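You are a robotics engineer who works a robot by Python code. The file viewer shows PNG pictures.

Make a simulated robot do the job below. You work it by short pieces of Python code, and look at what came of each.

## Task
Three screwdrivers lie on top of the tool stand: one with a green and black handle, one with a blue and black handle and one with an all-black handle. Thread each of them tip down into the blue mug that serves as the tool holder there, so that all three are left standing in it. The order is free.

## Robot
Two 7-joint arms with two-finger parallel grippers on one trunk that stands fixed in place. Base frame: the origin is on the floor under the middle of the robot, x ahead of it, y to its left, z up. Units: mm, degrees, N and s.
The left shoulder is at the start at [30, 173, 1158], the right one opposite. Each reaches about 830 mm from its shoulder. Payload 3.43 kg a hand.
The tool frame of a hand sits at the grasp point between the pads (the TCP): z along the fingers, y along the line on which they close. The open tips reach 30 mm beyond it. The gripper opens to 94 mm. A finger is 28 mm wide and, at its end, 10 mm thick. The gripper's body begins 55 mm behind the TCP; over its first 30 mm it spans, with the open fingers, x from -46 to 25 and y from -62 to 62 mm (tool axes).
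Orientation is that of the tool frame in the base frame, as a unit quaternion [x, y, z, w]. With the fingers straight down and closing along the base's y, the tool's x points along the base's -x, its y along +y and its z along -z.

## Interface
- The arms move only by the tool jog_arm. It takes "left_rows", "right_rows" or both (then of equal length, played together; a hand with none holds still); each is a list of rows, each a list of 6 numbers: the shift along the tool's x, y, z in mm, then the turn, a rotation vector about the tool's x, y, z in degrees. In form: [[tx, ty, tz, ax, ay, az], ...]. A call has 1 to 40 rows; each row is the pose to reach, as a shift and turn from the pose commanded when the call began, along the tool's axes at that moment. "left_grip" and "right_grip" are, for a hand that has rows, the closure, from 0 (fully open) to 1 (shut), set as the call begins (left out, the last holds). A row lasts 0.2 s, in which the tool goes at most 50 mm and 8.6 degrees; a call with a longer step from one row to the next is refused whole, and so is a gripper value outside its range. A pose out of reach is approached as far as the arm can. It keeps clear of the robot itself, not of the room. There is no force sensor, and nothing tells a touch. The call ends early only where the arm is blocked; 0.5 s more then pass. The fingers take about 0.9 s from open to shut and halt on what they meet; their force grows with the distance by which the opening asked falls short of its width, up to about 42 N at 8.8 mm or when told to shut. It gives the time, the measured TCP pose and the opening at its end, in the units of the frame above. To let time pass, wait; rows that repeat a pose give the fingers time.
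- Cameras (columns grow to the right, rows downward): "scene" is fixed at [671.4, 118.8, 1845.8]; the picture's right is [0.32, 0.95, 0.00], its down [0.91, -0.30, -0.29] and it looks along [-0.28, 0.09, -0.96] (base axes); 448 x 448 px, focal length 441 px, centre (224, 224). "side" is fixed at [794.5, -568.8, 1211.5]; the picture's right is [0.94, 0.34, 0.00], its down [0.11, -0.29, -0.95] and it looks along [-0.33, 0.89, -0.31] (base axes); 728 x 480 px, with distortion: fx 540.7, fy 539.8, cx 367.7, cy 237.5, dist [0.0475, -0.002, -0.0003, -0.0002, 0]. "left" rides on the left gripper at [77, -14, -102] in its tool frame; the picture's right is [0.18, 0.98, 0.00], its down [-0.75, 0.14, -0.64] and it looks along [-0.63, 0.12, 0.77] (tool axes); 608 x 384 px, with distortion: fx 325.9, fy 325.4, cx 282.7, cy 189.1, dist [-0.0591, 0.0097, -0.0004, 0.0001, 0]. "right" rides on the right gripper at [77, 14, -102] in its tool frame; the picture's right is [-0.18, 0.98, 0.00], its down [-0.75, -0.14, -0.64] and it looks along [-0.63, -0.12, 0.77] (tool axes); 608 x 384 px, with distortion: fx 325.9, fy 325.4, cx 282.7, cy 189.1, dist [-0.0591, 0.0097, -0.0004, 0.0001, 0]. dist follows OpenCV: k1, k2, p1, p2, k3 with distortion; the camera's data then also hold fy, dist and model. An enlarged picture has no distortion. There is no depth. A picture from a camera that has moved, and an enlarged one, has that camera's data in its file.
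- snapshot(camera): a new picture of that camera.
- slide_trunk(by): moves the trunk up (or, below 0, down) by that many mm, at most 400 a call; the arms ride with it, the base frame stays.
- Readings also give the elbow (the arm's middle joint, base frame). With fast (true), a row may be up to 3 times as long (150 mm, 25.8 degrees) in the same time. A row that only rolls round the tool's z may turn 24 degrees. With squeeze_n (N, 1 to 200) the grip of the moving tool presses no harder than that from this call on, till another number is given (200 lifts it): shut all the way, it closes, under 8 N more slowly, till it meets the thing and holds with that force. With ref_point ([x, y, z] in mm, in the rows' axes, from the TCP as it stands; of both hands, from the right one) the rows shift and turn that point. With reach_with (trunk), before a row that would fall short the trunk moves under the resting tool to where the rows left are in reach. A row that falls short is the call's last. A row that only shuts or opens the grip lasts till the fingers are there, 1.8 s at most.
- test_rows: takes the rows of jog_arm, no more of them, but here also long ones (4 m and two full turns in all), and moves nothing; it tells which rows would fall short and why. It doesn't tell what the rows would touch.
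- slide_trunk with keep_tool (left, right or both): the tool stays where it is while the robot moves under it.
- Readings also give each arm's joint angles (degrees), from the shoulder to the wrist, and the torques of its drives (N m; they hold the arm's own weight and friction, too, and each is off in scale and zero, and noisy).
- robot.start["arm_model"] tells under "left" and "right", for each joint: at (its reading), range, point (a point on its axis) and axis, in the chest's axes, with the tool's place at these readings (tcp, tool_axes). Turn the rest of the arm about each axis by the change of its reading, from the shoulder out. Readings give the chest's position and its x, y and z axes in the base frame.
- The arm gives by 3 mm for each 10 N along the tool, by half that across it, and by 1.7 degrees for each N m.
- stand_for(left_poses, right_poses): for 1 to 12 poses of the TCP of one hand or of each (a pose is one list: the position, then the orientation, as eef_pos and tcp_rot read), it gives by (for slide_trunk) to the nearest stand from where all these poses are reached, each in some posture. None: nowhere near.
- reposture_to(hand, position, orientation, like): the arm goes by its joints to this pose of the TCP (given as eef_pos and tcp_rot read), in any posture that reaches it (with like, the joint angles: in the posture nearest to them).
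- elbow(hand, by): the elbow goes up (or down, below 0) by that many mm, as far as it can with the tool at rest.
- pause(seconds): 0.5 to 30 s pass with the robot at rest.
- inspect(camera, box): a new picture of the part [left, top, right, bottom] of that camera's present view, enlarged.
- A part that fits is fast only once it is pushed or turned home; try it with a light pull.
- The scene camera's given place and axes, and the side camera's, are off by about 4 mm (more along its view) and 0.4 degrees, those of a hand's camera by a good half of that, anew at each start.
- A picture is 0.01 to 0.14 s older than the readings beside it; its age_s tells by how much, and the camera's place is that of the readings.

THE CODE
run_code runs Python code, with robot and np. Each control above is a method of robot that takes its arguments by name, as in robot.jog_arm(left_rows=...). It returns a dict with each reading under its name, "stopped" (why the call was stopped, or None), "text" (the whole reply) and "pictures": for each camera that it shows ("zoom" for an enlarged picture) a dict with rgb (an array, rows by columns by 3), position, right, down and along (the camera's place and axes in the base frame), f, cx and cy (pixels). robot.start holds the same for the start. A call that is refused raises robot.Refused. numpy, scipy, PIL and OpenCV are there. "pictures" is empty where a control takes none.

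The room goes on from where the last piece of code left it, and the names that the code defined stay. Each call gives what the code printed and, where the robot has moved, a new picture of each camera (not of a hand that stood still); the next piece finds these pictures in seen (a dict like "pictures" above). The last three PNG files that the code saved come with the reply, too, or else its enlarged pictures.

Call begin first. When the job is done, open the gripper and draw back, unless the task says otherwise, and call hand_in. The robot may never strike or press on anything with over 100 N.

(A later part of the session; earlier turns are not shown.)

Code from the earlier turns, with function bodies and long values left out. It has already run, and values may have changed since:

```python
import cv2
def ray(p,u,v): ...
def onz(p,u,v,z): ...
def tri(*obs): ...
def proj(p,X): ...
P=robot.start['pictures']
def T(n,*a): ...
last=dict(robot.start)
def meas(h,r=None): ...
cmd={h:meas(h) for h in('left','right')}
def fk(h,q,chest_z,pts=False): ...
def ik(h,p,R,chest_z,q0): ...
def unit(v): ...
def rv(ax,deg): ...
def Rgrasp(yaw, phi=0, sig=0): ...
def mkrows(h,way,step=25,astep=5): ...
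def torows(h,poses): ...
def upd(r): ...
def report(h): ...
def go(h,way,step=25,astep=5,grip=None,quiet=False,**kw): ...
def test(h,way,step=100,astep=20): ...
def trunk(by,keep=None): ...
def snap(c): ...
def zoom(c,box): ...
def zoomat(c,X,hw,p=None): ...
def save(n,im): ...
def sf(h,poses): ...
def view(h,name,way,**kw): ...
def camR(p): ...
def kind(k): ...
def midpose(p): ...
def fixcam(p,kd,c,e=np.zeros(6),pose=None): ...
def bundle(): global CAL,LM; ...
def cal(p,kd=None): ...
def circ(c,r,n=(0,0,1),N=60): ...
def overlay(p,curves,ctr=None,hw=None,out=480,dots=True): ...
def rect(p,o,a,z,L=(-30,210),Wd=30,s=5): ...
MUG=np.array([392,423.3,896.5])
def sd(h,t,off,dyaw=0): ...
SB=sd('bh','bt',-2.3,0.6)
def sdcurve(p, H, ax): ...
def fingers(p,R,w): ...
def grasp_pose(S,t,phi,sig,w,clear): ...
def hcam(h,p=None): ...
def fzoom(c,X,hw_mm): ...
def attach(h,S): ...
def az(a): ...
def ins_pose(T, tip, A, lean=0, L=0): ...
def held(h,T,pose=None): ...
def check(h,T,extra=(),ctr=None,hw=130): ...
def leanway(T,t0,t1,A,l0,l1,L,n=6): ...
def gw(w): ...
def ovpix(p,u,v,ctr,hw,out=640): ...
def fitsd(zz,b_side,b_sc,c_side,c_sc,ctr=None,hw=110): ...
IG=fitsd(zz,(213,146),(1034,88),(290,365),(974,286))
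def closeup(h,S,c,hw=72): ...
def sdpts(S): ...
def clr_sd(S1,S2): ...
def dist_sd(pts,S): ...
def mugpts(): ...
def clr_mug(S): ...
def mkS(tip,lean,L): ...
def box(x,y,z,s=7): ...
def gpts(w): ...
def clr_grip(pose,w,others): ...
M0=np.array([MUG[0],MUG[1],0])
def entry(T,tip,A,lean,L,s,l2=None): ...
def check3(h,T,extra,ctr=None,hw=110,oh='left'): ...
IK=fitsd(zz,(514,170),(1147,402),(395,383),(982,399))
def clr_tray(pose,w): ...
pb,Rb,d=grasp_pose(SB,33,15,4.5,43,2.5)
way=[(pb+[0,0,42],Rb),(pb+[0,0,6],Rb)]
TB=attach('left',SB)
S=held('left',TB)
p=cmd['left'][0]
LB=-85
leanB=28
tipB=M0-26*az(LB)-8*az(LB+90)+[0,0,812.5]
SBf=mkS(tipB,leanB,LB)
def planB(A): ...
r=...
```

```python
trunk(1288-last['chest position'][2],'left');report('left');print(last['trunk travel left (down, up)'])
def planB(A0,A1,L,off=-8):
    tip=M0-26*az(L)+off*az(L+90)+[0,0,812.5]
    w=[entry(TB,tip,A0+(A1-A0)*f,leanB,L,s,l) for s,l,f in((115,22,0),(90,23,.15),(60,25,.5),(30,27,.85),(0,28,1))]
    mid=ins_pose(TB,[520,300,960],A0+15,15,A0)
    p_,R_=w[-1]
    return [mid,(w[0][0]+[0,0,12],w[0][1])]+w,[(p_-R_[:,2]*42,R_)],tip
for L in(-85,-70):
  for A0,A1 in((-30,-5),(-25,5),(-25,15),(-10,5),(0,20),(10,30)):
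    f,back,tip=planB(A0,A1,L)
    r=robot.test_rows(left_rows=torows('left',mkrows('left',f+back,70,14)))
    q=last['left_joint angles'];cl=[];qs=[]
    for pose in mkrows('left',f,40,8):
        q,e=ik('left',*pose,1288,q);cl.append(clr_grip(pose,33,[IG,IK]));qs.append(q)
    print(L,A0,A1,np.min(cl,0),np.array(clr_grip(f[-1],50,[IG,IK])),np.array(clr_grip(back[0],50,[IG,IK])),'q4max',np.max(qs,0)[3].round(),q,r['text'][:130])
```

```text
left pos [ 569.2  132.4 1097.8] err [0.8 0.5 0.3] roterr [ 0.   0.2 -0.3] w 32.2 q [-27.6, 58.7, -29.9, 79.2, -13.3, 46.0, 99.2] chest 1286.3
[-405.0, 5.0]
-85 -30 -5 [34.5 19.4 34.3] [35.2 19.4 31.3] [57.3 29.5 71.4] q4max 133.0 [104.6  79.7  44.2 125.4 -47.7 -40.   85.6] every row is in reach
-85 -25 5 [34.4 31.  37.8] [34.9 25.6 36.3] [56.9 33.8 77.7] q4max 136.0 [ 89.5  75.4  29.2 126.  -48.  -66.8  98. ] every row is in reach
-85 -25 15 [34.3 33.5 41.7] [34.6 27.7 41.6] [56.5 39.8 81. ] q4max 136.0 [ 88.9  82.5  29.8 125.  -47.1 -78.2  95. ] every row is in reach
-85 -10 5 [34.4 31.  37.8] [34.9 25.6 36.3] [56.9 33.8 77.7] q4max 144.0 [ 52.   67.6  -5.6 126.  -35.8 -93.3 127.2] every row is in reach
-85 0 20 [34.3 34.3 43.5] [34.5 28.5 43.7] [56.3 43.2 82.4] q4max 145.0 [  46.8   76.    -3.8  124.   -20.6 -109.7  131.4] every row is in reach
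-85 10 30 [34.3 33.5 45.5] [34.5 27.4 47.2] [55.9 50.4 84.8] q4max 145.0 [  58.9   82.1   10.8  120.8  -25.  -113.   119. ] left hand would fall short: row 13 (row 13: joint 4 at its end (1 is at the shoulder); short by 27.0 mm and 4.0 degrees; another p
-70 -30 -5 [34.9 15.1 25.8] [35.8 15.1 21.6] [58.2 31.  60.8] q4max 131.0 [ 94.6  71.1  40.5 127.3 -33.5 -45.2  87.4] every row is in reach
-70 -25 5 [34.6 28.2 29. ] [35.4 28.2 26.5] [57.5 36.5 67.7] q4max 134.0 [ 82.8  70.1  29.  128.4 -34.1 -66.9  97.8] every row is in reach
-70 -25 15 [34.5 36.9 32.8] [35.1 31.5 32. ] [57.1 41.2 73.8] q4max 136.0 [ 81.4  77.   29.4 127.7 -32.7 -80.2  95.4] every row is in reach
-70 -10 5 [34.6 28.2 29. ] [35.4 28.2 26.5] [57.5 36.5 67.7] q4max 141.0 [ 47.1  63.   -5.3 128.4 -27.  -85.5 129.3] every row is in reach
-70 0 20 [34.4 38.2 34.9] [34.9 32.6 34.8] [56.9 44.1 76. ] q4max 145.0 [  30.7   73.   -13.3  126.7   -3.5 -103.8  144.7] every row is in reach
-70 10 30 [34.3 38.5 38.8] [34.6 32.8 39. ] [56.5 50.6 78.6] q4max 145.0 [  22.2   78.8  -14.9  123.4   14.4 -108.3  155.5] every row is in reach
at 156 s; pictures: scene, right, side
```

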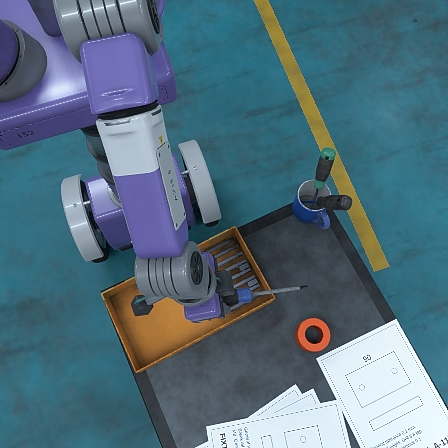

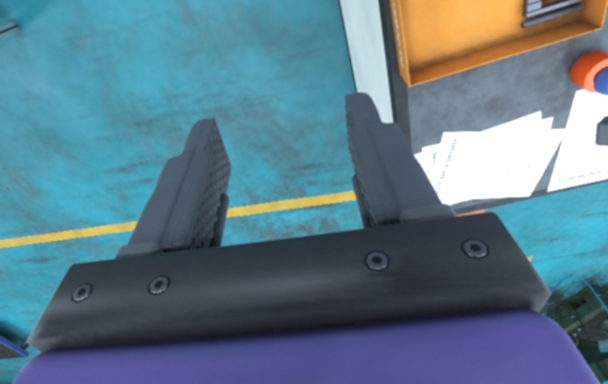

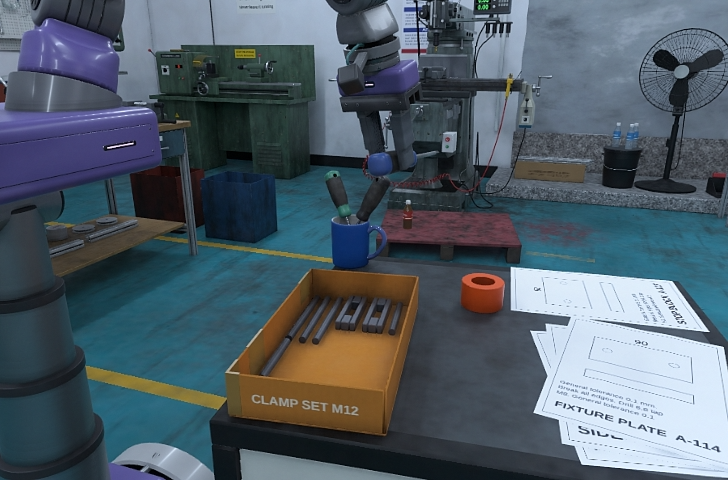

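```python
cmd['left']=(cmd['left'][0]+[1.4,1.2,0.5],cmd['left'][1])
LB=-82
fB,backB,tipB=planB(-22,5,LB)
for pose in mkrows('left',fB,30,9):
    S=held('left',TB,pose);print(pose[0],S['H']+189*S['ax'],round(clr_mug(S),1),round(clr_sd(S,IG),1),round(clr_sd(S,IK),1),*clr_grip(pose,33,[IG,IK]))
r=test('left',fB+backB,step=50,astep=10);assert 'every row' in r['text']
go('left',fB[:2],step=18,astep=3.5)
r=robot.pause(seconds=0.5);upd(r);report('left');print(last['left_elbow'],last['left_joint torques'])
zz=check('left',TB,extra=[IG,IK],ctr=MUG+[0,-20,60],hw=130)
```

```text
[ 567.2  145.9 1100. ] [ 583.8  302.6 1056. ] 245.3 279.0 199.3 311.4 349.2 298.6
[ 564.7  158.7 1102. ] [ 567.8  311.8 1044.3] 223.9 257.6 179.0 304.5 341.8 290.8
[ 562.1  171.5 1104. ] [ 553.3  318.3 1032.3] 204.4 238.2 161.7 298.5 335.2 283.6
[ 559.5  184.3 1106. ] [ 540.5  322.3 1020.2] 186.9 221.3 147.9 293.2 320.6 273.3
[ 556.9  197.1 1108. ] [ 529.7  324.  1008.4] 172.0 207.3 137.8 288.6 306.6 261.0
[ 554.3  209.8 1109.9] [521.1 323.7 997.3] 159.9 196.4 131.7 284.7 294.1 247.6
[ 551.8  222.6 1111.9] [514.9 321.7 987.1] 150.9 189.0 129.0 279.5 282.9 232.3
[ 549.2  235.4 1113.9] [511.1 318.4 978.2] 145.1 184.8 129.0 271.0 271.3 218.0
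[ 546.6  248.2 1115.9] [509.8 314.1 970.8] 142.5 183.8 131.3 262.7 256.7 205.1
[ 544.   261.  1117.9] [510.9 309.4 965.2] 143.0 185.8 135.3 252.9 242.4 193.6
[ 541.4  273.8 1119.9] [514.3 304.5 961.6] 146.3 190.1 140.7 243.1 229.2 183.6
[ 538.9  286.6 1121.9] [520. 300. 960.] 151.8 196.5 147.1 234.4 217.5 171.7
[ 511.9  295.7 1115. ] [497.2 316.4 953.4] 124.1 167.9 121.6 219.7 194.4 158.8
[ 485.   304.8 1108.1] [474.8 332.6 947.2] 97.4 140.0 97.3 207.7 172.3 149.4
[ 458.   314.  1101.1] [452.6 348.6 941.4] 72.5 112.8 75.3 197.8 151.3 140.2
[ 431.1  323.1 1094.2] [430.8 364.2 935.9] 50.8 86.5 56.2 187.2 132.2 127.3
[ 404.1  332.2 1087.3] [409.3 379.5 930.8] 36.0 61.6 40.6 174.2 116.1 118.3
[ 377.2  341.3 1080.4] [388.  394.5 926. ] 30.5 39.1 34.4 162.7 104.9 114.5
[ 377.2  341.3 1068.4] [388.  394.5 914. ] 18.9 35.4 31.1 151.5 95.0 106.6
[ 375.4  349.  1044.9] [386.3 406.1 892. ] 12.4 25.5 20.8 126.3 75.2 87.9
[ 374.4  351.9 1029.9] [385.5 413.1 878.7] 12.8 15.5 12.3 110.9 67.3 78.2
[ 373.4  354.7 1015. ] [384.4 420.  865.5] 12.9 8.9 9.2 95.6 61.8 69.1
[372.6 357.6 999.9] [383.6 427.  852.2] 12.8 6.4 8.1 80.2 52.1 60.3
[371.9 360.4 984.7] [382.4 434.  839. ] 12.1 6.3 8.1 64.8 45.1 52.0
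[371.1 365.5 970.5] [381.5 441.  825.7] 11.6 6.2 7.9 49.6 37.7 43.6
[370.3 370.6 956.3] [380.5 447.9 812.5] 3.4 6.5 7.7 34.4 31.9 36.1
every row is in reach
left pos [ 376.8  340.9 1080.6] err [-0.4 -0.4  0.2] roterr [-0.1  0.4 -0.3] w 32.2 q [91.4, 41.1, 42.7, 137.3, -54.6, -31.0, 126.8] chest 1287.5
left pos [ 376.9  340.7 1080.4] err [-0.3 -0.6  0. ] roterr [-0.1  0.4 -0.4] w 32.2 q [91.4, 41.0, 42.6, 137.3, -54.5, -31.0, 126.7] chest 1287.5
[47.4, 469.0, 1422.3] [-1.92, -15.87, 5.17, -1.35, -0.33, -1.47, -0.15]
at 165 s; pictures: scene, left, side, ov.png
```

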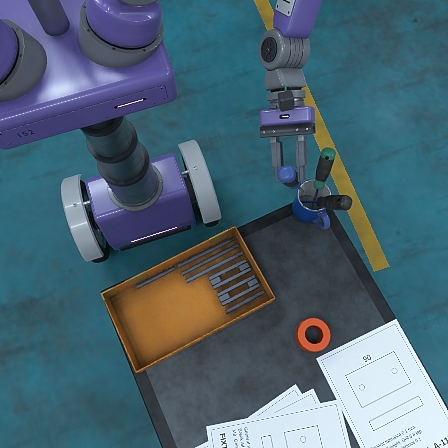

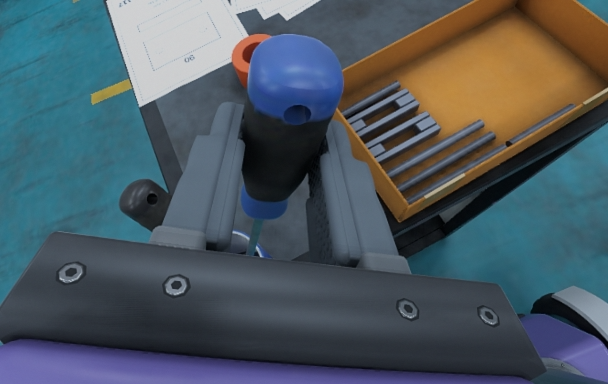

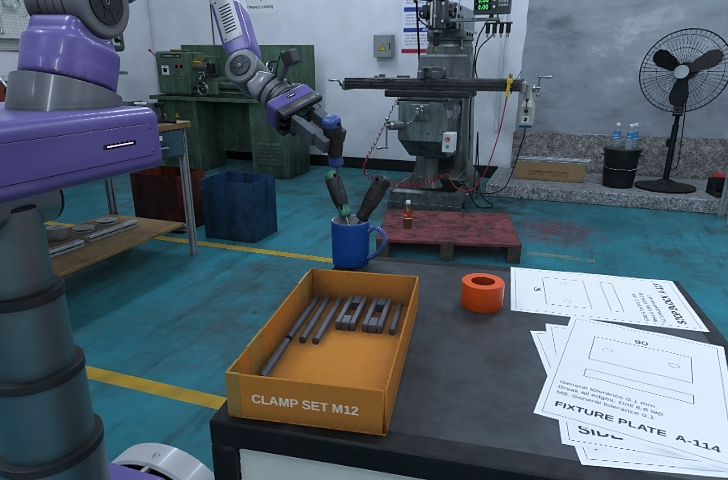

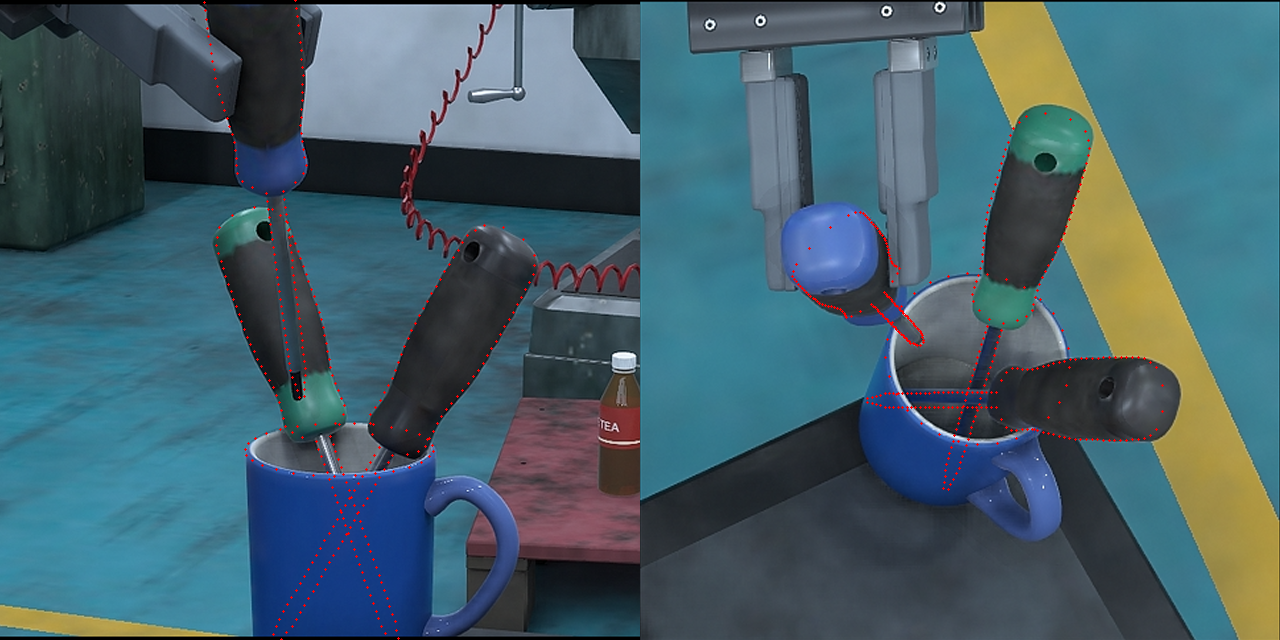

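```python
go('left',fB[2:5],step=5,astep=1.3)
r=robot.pause(seconds=0.5);upd(r);report('left');print(last['left_elbow'],last['left_joint torques'])
zz=check('left',TB,extra=[IG,IK],ctr=MUG+[0,-10,40],hw=120)
```

```text
left pos [ 373.4  353.7 1016.5] err [ 0.  -1.   1.5] roterr [ 0.   0.5 -0.2] w 32.2 q [85.7, 56.4, 30.8, 135.1, -43.3, -52.5, 107.0] chest 1291.1
left pos [ 373.2  353.7 1016.8] err [-0.2 -1.   1.8] roterr [-0.1  0.6 -0.2] w 32.2 q [85.7, 56.4, 30.9, 135.2, -43.3, -52.4, 107.0] chest 1291.0
[69.4, 492.6, 1339.6] [-1.9, -16.81, 5.08, -0.18, -0.66, -1.24, -0.16]
at 169 s; pictures: scene, left, side, ov.png
```

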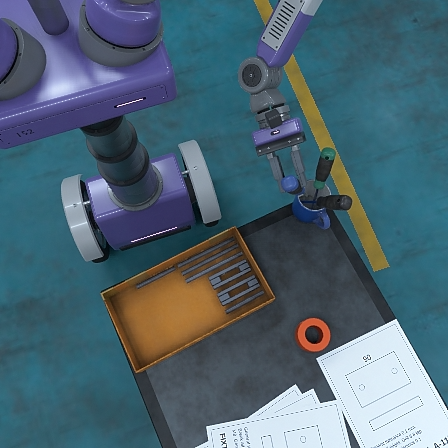

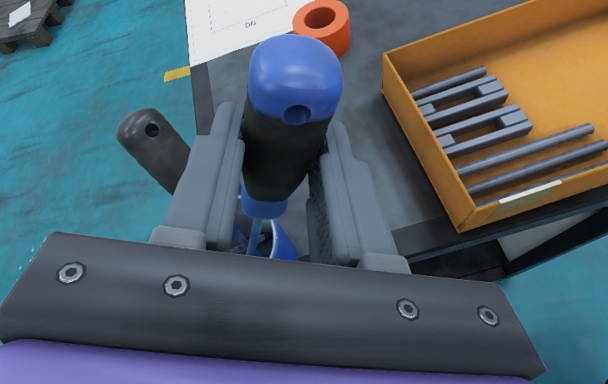

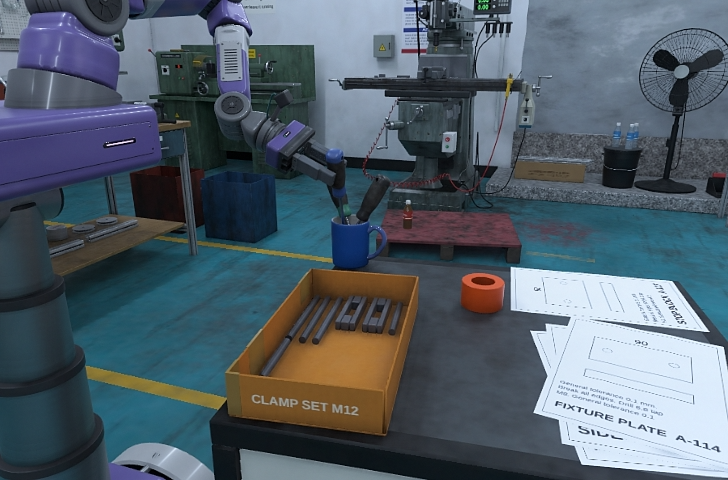

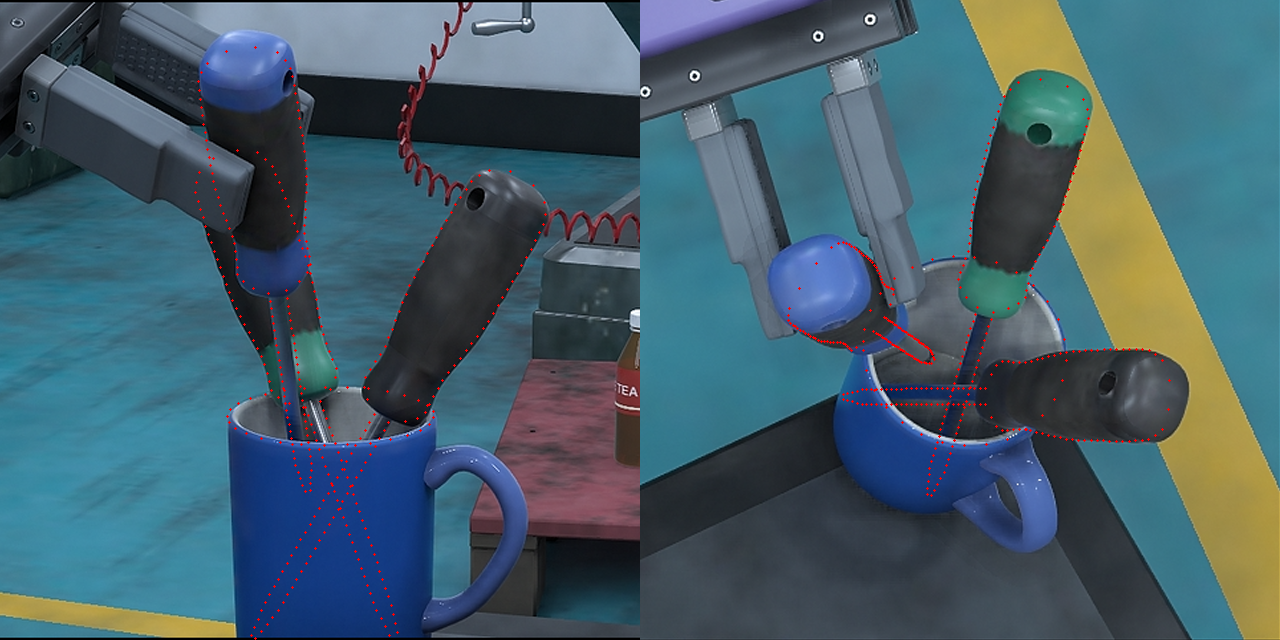

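```python
go('left',[fB[5],entry(TB,tipB,4.5,leanB,LB,5,27.7)],step=4,astep=1.2)
r=robot.pause(seconds=0.5);upd(r);report('left');print(last['left_elbow'],last['left_joint torques'])
zz=check('left',TB,extra=[IG,IK],ctr=MUG+[0,-10,30],hw=115)
```

```text
left pos [369.8 369.3 962.3] err [-0.7  0.2  1.1] roterr [0.3 0.3 0.1] w 31.7 q [86.1, 72.6, 27.3, 127.4, -44.4, -68.3, 99.3] chest 1291.0
left pos [369.5 369.  962.2] err [-1.  -0.1  1. ] roterr [ 0.1  0.2 -0.1] w 31.7 q [86.1, 72.6, 27.3, 127.4, -44.4, -68.3, 99.3] chest 1291.0
[67.2, 494.8, 1243.7] [-2.26, -16.14, 5.14, 0.57, -0.84, -1.14, -0.15]
at 173 s; pictures: scene, left, side, ov.png
```

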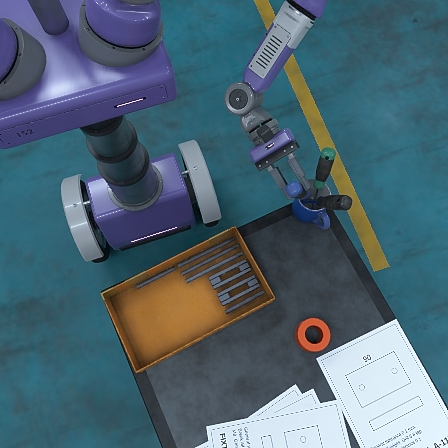

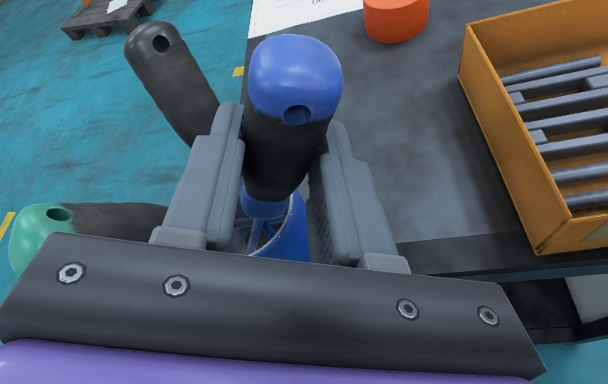

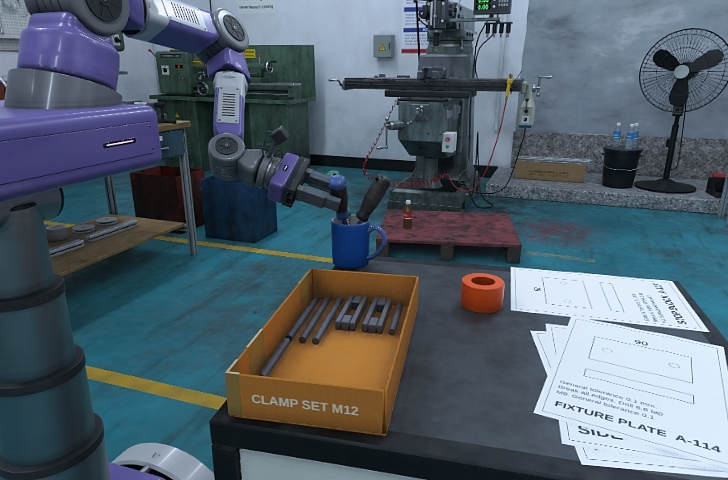

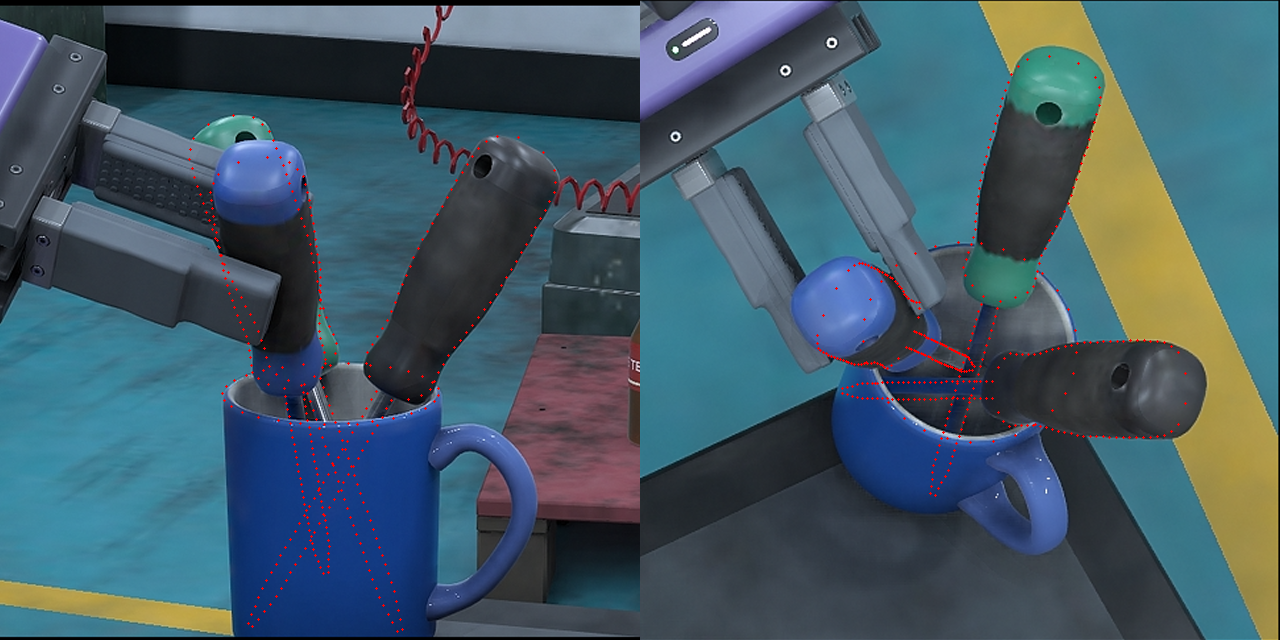

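```python
t0=np.array(last['left_joint torques'])
for s in(2,0,-1.5):
    go('left',[entry(TB,tipB,5,leanB,LB,s,28)],step=1.5,quiet=True)
    r=robot.pause(seconds=0.5);upd(r);dt=np.array(last['left_joint torques'])-t0;print(s,meas('left')[0]-cmd['left'][0],np.round(dt,2).tolist())
    if abs(dt[1])>1.3 or abs(dt[5])>0.4:break
for w in(36.5,43,54): go('left',[cmd['left']],grip=gw(w))
r=robot.pause(seconds=1.5);upd(r)
zz=check('left',TB,extra=[IG,IK],ctr=MUG+[0,-10,30],hw=115)
```

```text
2 [-0.3  0.7  0.4] [0.07, 0.25, -0.35, -0.02, -0.08, -0.04, 0.01]
0 [1. 0. 2.] [0.29, 0.21, -0.04, 0.15, -0.09, -0.06, 0.05]
-1.5 [0.2 0.6 0.8] [0.43, -0.2, -0.38, 0.26, -0.11, -0.04, -0.04]
left pos [370.5 371.9 955.7] err [0.3 0.6 0.8] roterr [-0.2  0.4 -0. ] w 37.1 q [86.1, 73.4, 27.2, 126.3, -44.6, -68.3, 99.6] chest 1291.0
left pos [370.7 372.8 956.4] err [0.5 1.5 1.5] roterr [-0.2  0.4 -0. ] w 42.9 q [86.1, 73.3, 27.2, 126.2, -44.6, -68.1, 99.7] chest 1291.0
left pos [370.7 372.8 956.4] err [0.5 1.5 1.5] roterr [-0.2  0.4 -0. ] w 54.1 q [86.1, 73.3, 27.2, 126.2, -44.6, -68.1, 99.7] chest 1291.0
at 181 s; pictures: scene, left, side, ov.png
```

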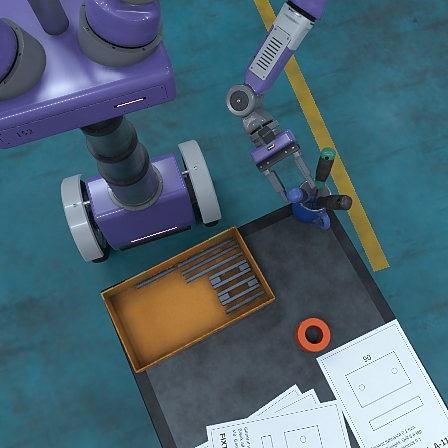

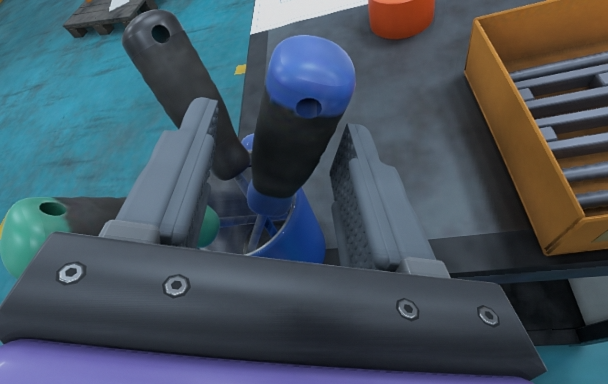

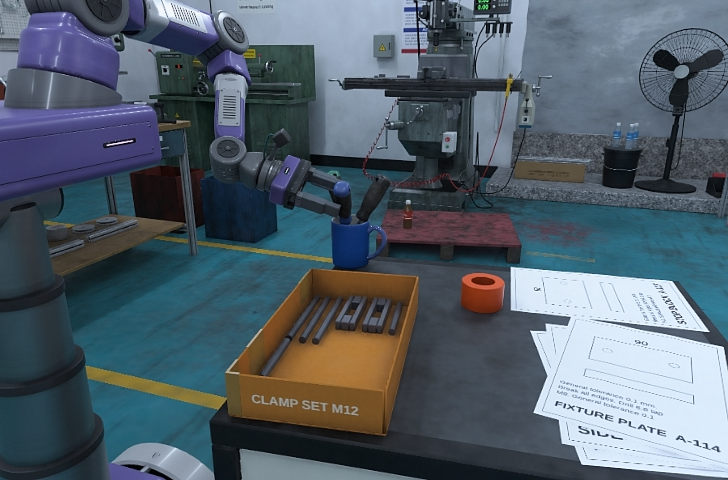

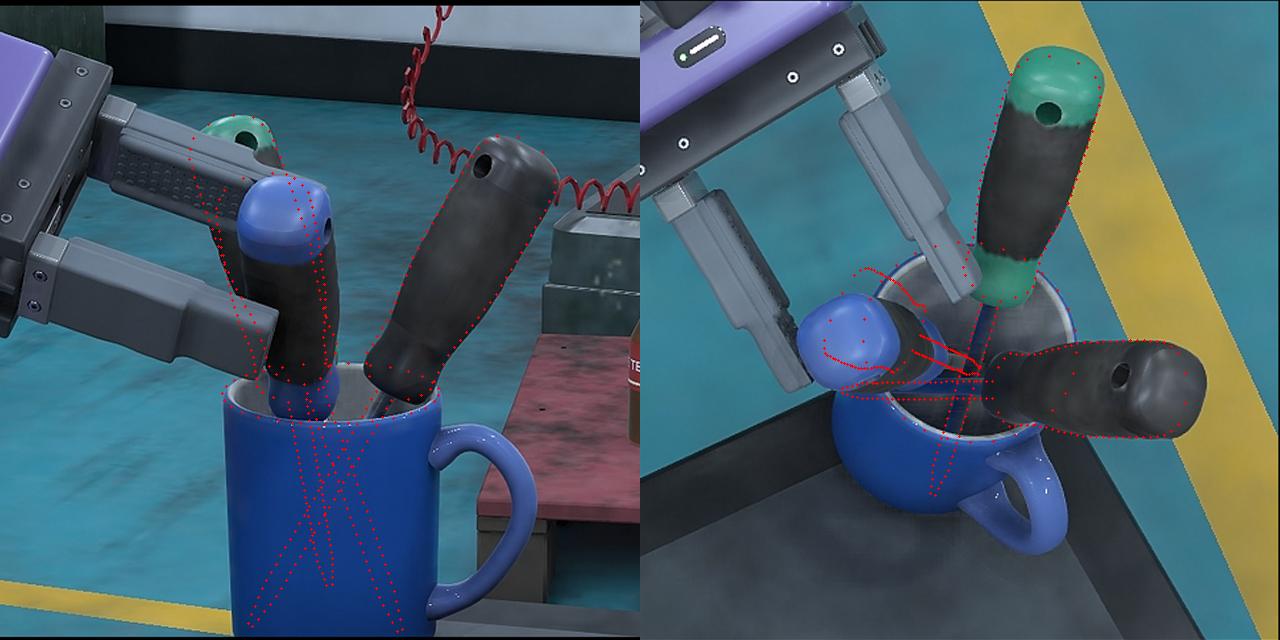

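```python
IB=fitsd(zz,(283,213),(846,340),(303,395),(915,352),ctr=MUG+[0,-10,30],hw=115)
p,R=cmd['left']
R2=rv([0,0,1],-30)@R
w1=[(p-R[:,2]*45,R),(p-R[:,2]*65+[0,0,15],R)]
w2=[((310,375,1080),R2),((300,520,1180),rv([0,0,1],-25)@Rgrasp(0,30,0))]
print(np.min([clr_grip(pose,54,[IG,IK,IB]) for pose in mkrows('left',w1+w2,12,5)],0))
print([float(clr_grip(pose,54,[IG])[1]) for pose in mkrows('left',w1+w2,15,5)])
r=test('left',w1,step=30,astep=10);assert 'every row' in r['text']
r=test('left',w1+w2,step=40,astep=10)
go('left',w1,step=8)
zz=check('left',None,extra=[],ctr=MUG+[0,-10,30],hw=115)
```

```text
len 89.26333752312937 [0.1, 0.1] [0.3, 0.3] H [401.  361.3 971.5] tip-mug [-15.3  30.3 808.4] lean 30.35182292004466 az -75.27299159081981
[38.6 25.7 44.6  8.6]
[26.5, 29.3, 32.8, 38.3, 44.4, 47.0, 52.6, 60.3, 69.3, 79.3, 90.1, 101.3, 104.0, 107.0, 104.3, 101.3, 97.9, 94.3, 91.2, 88.7, 86.9, 85.9, 85.7, 86.4, 87.8, 90.1, 93.0, 96.6, 100.7, 104.7, 108.5, 112.1, 116.2, 120.8, 125.7, 131.0, 136.6, 142.6, 148.8, 154.9, 160.8, 164.9, 167.5, 170.0]
every row is in reach
every row is in reach
left pos [310.9 356.3 990.4] err [0.6 0.4 0.6] roterr [-0.2  0.4 -0. ] w 54.1 q [93.1, 68.3, 23.5, 138.6, -50.6, -72.8, 97.1] chest 1291.0
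at 184 s; pictures: scene, left, side, ov.png
```

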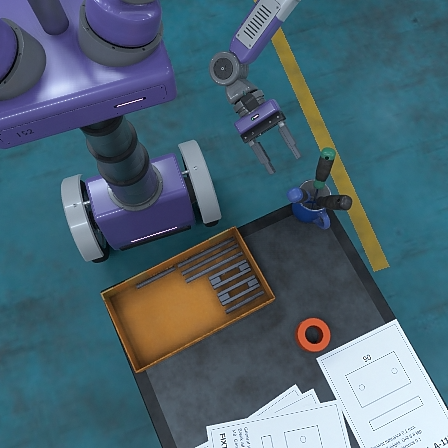

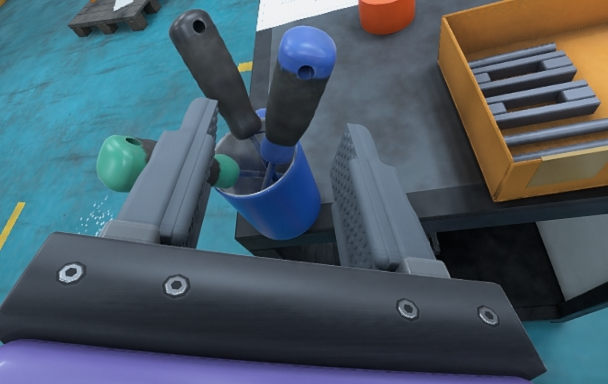

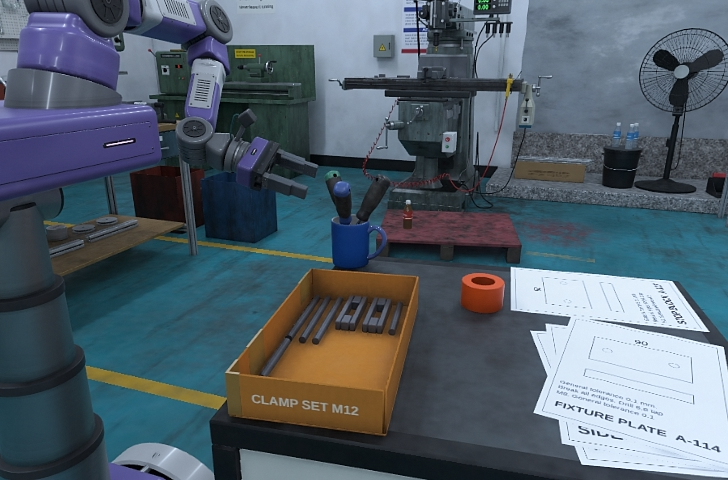

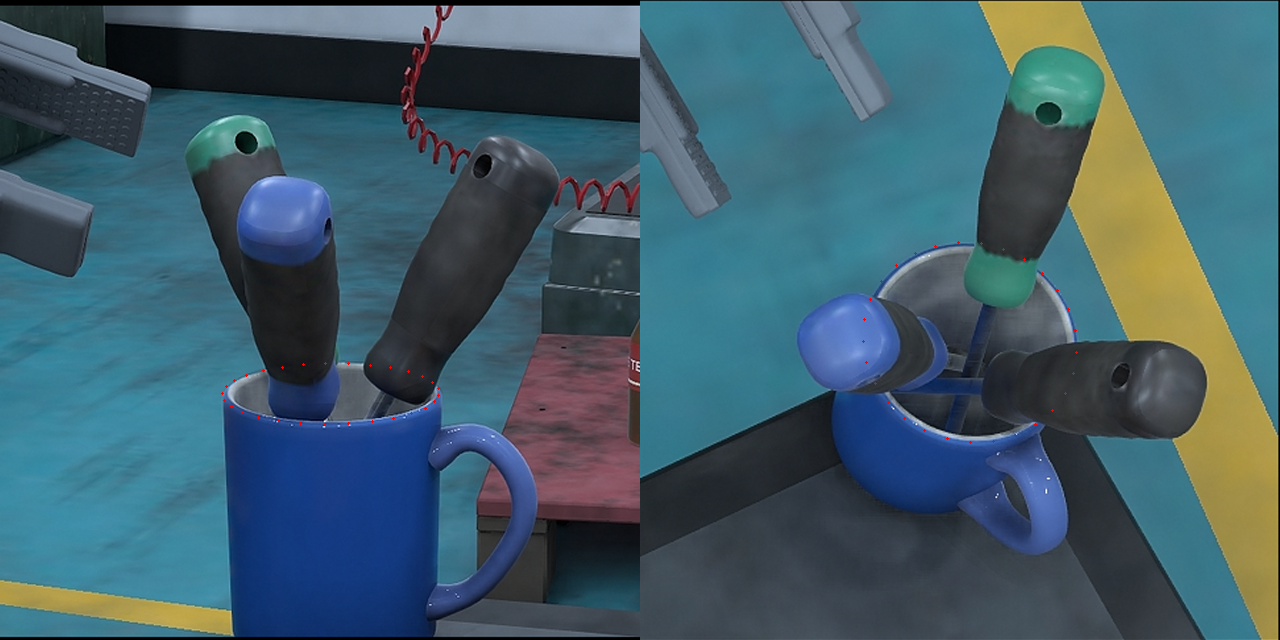

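```python
go('left',w2,step=18,astep=4)
go('left',[cmd['left']],grip=0.0)
cmd['right']=meas('right');go('right',[cmd['right']],grip=0.0)
w3=[((400,445,1170),Rgrasp(0,-12,0))]
r=test('left',w3,step=40,astep=10)
if 'every row' in r['text']:
    go('left',w3,step=18,astep=4)
q=hcam('left');z=hcam('left',zoomat('left',MUG,85,q))
im=overlay(z,[],MUG-[0,0,20],62,800);save('top',255*(im/255.)**0.55)
```

```text
left pos [ 301.1  521.1 1180.7] err [1.1 1.1 0.7] roterr [ 0.2  0.  -0.2] w 54.1 q [84.5, 14.1, 25.8, 104.8, -160.0, -45.4, 77.6] chest 1288.8
left pos [ 301.1  521.  1180.8] err [1.1 1.  0.8] roterr [ 0.2  0.  -0.2] w 94.2 q [84.5, 14.0, 25.8, 104.8, -160.0, -45.3, 77.6] chest 1288.8
right pos [ 428.7 -280.3 1346.9] err [ 0.  -0.1  0. ] roterr [0. 0. 0.] w 93.8 q [-8.5, 12.1, -12.1, 89.6, -17.7, 77.9, 0.4] chest 1288.8
every row is in reach
left pos [ 398.9  445.3 1170.7] err [-1.1  0.3  0.7] roterr [ 0.1  0.1 -0.1] w 94.2 q [-11.9, 46.0, -68.0, 86.3, -159.1, -67.2, 129.2] chest 1286.9
at 199 s; pictures: scene, right, left, side, top.png
```

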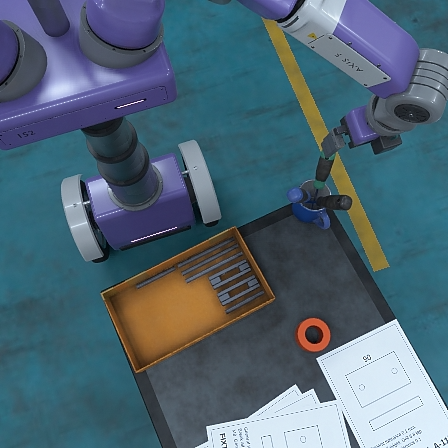

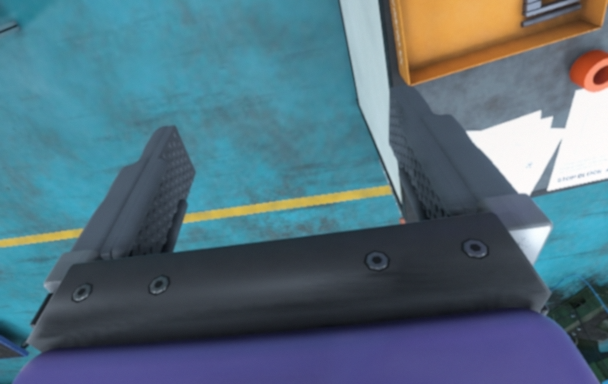

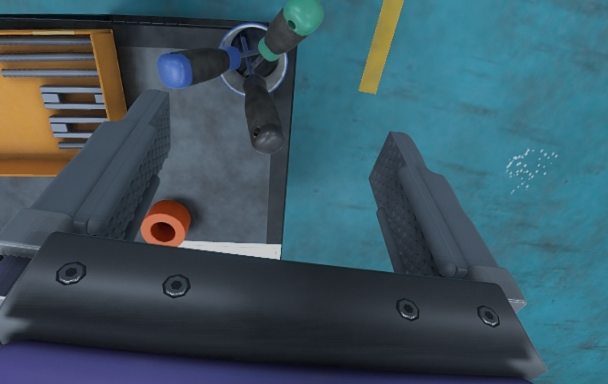

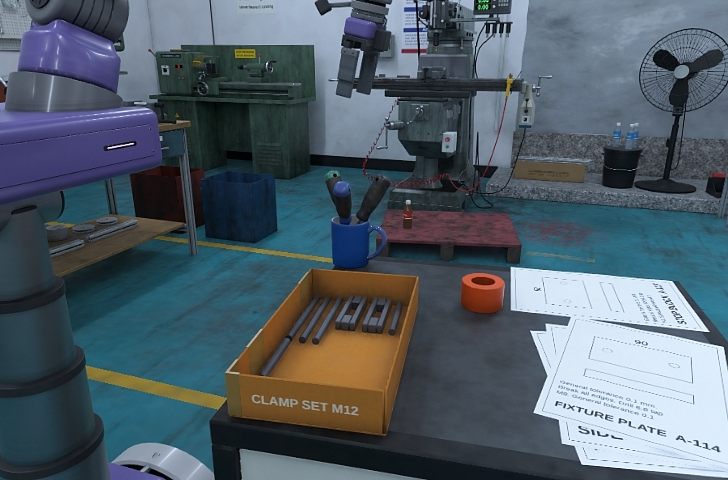

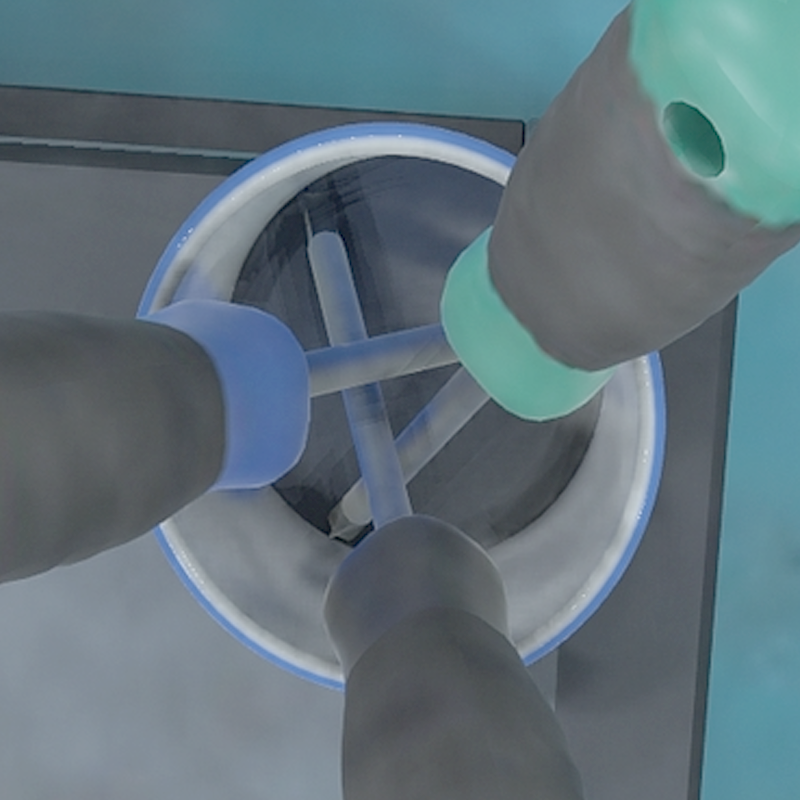

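```python
w4=[((330,540,1260),Rgrasp(0,-5,0))]
r=test('left',w4,step=40,astep=10)
if 'every row' in r['text']: go('left',w4,step=20,astep=4)
r=robot.pause(seconds=10);upd(r)
zz=check('left',None,extra=[IG,IK,IB],ctr=MUG+[0,-10,30],hw=115)
now=snap('scene')['rgb'];old=P['scene']['rgb']
f=lambda a:cv2.resize(np.ascontiguousarray(a[140:448,90:448]),None,fx=1.7,fy=1.7,interpolation=cv2.INTER_CUBIC)
d=np.clip(np.abs(now.astype(int)-old.astype(int))*3,0,255).astype(np.uint8)
save('diff',np.hstack([f(now),f(d)]))
print(last['left_width'],last['right_width'])
```

```text
every row is in reach
left pos [ 330.   539.  1259.2] err [ 0.  -1.  -0.8] roterr [ 0.2 -0.1 -0.2] w 94.2 q [-8.0, 45.0, -91.7, 81.5, -144.1, -78.7, 103.8] chest 1288.6
94.2 93.8
at 211 s; pictures: scene, left, side, ov.png, diff.png
```

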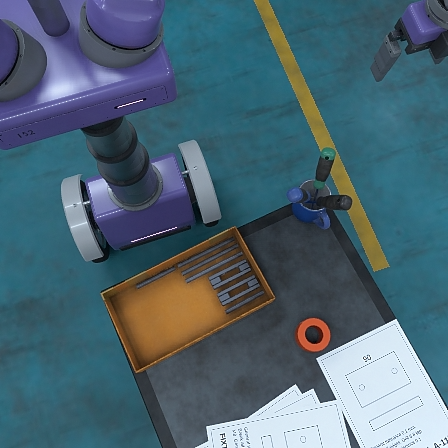

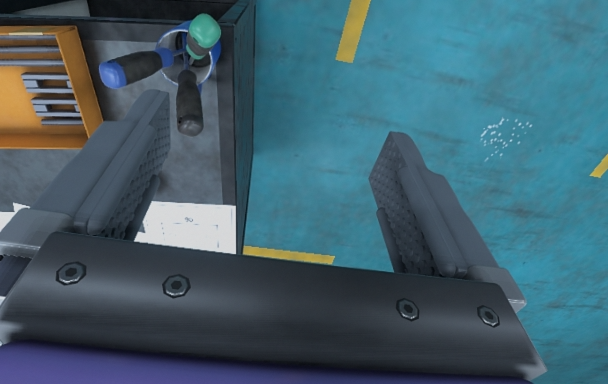

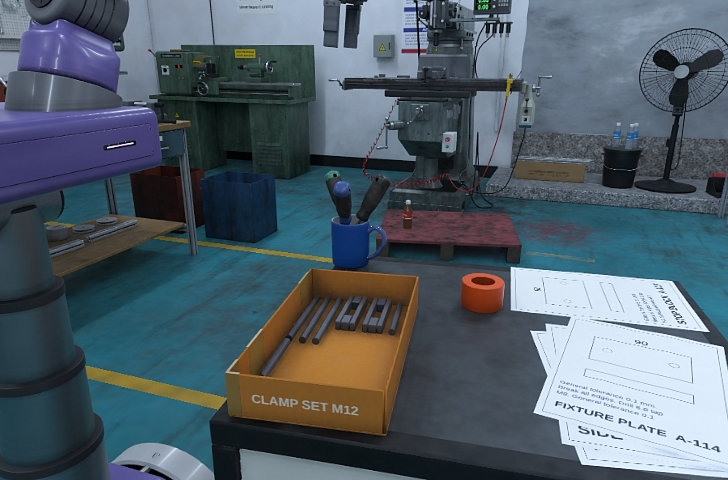

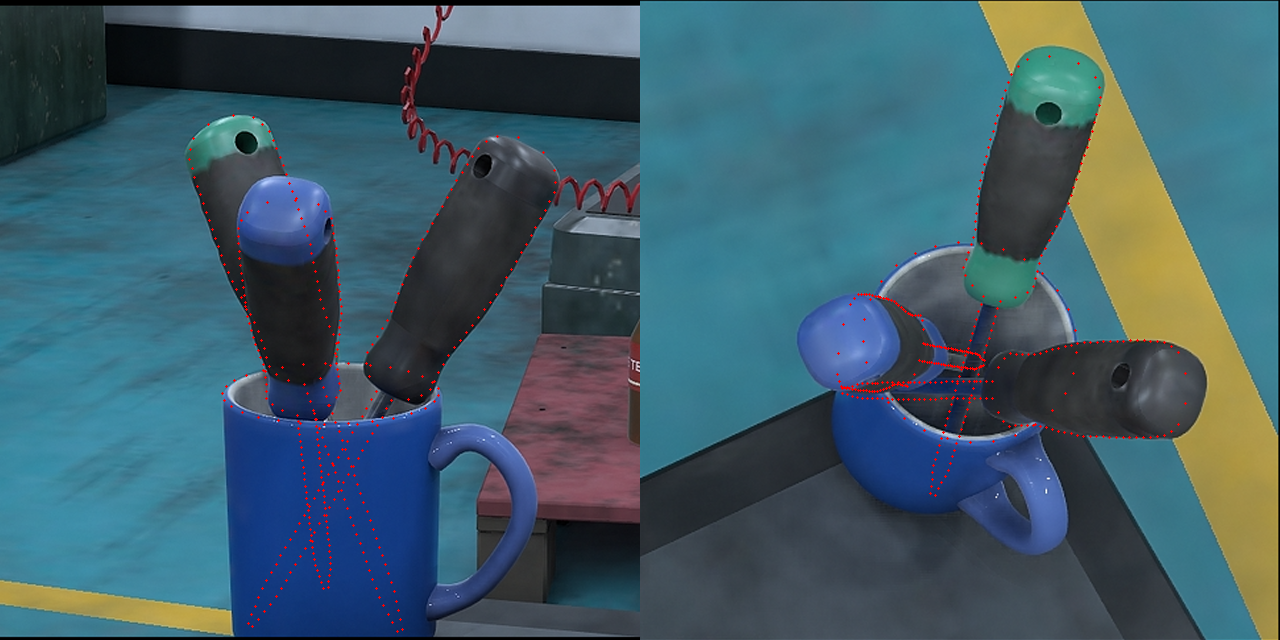

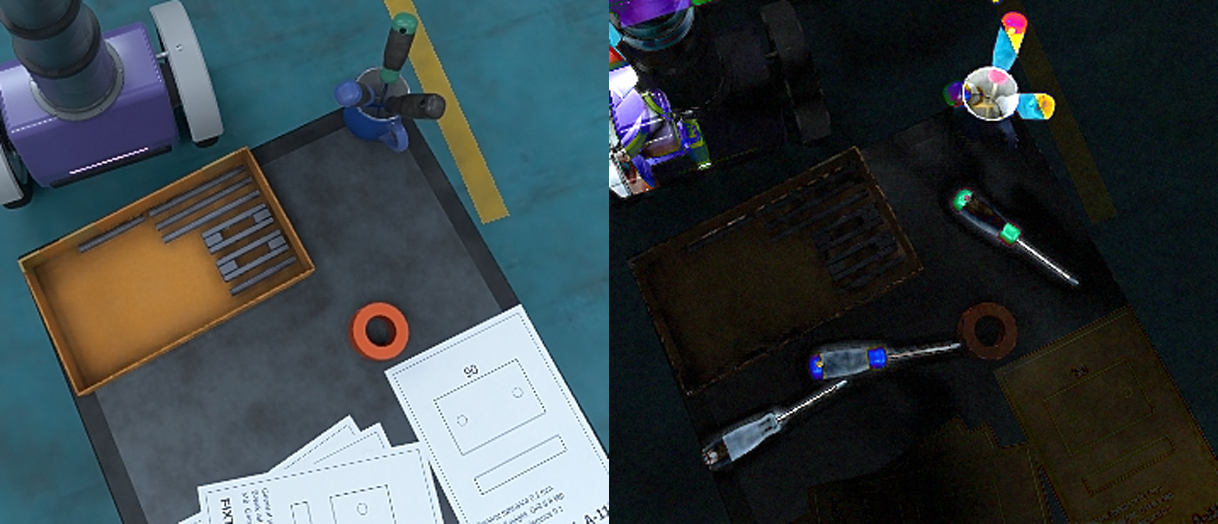

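Request:
hand_in()

```text
Handed in.
```

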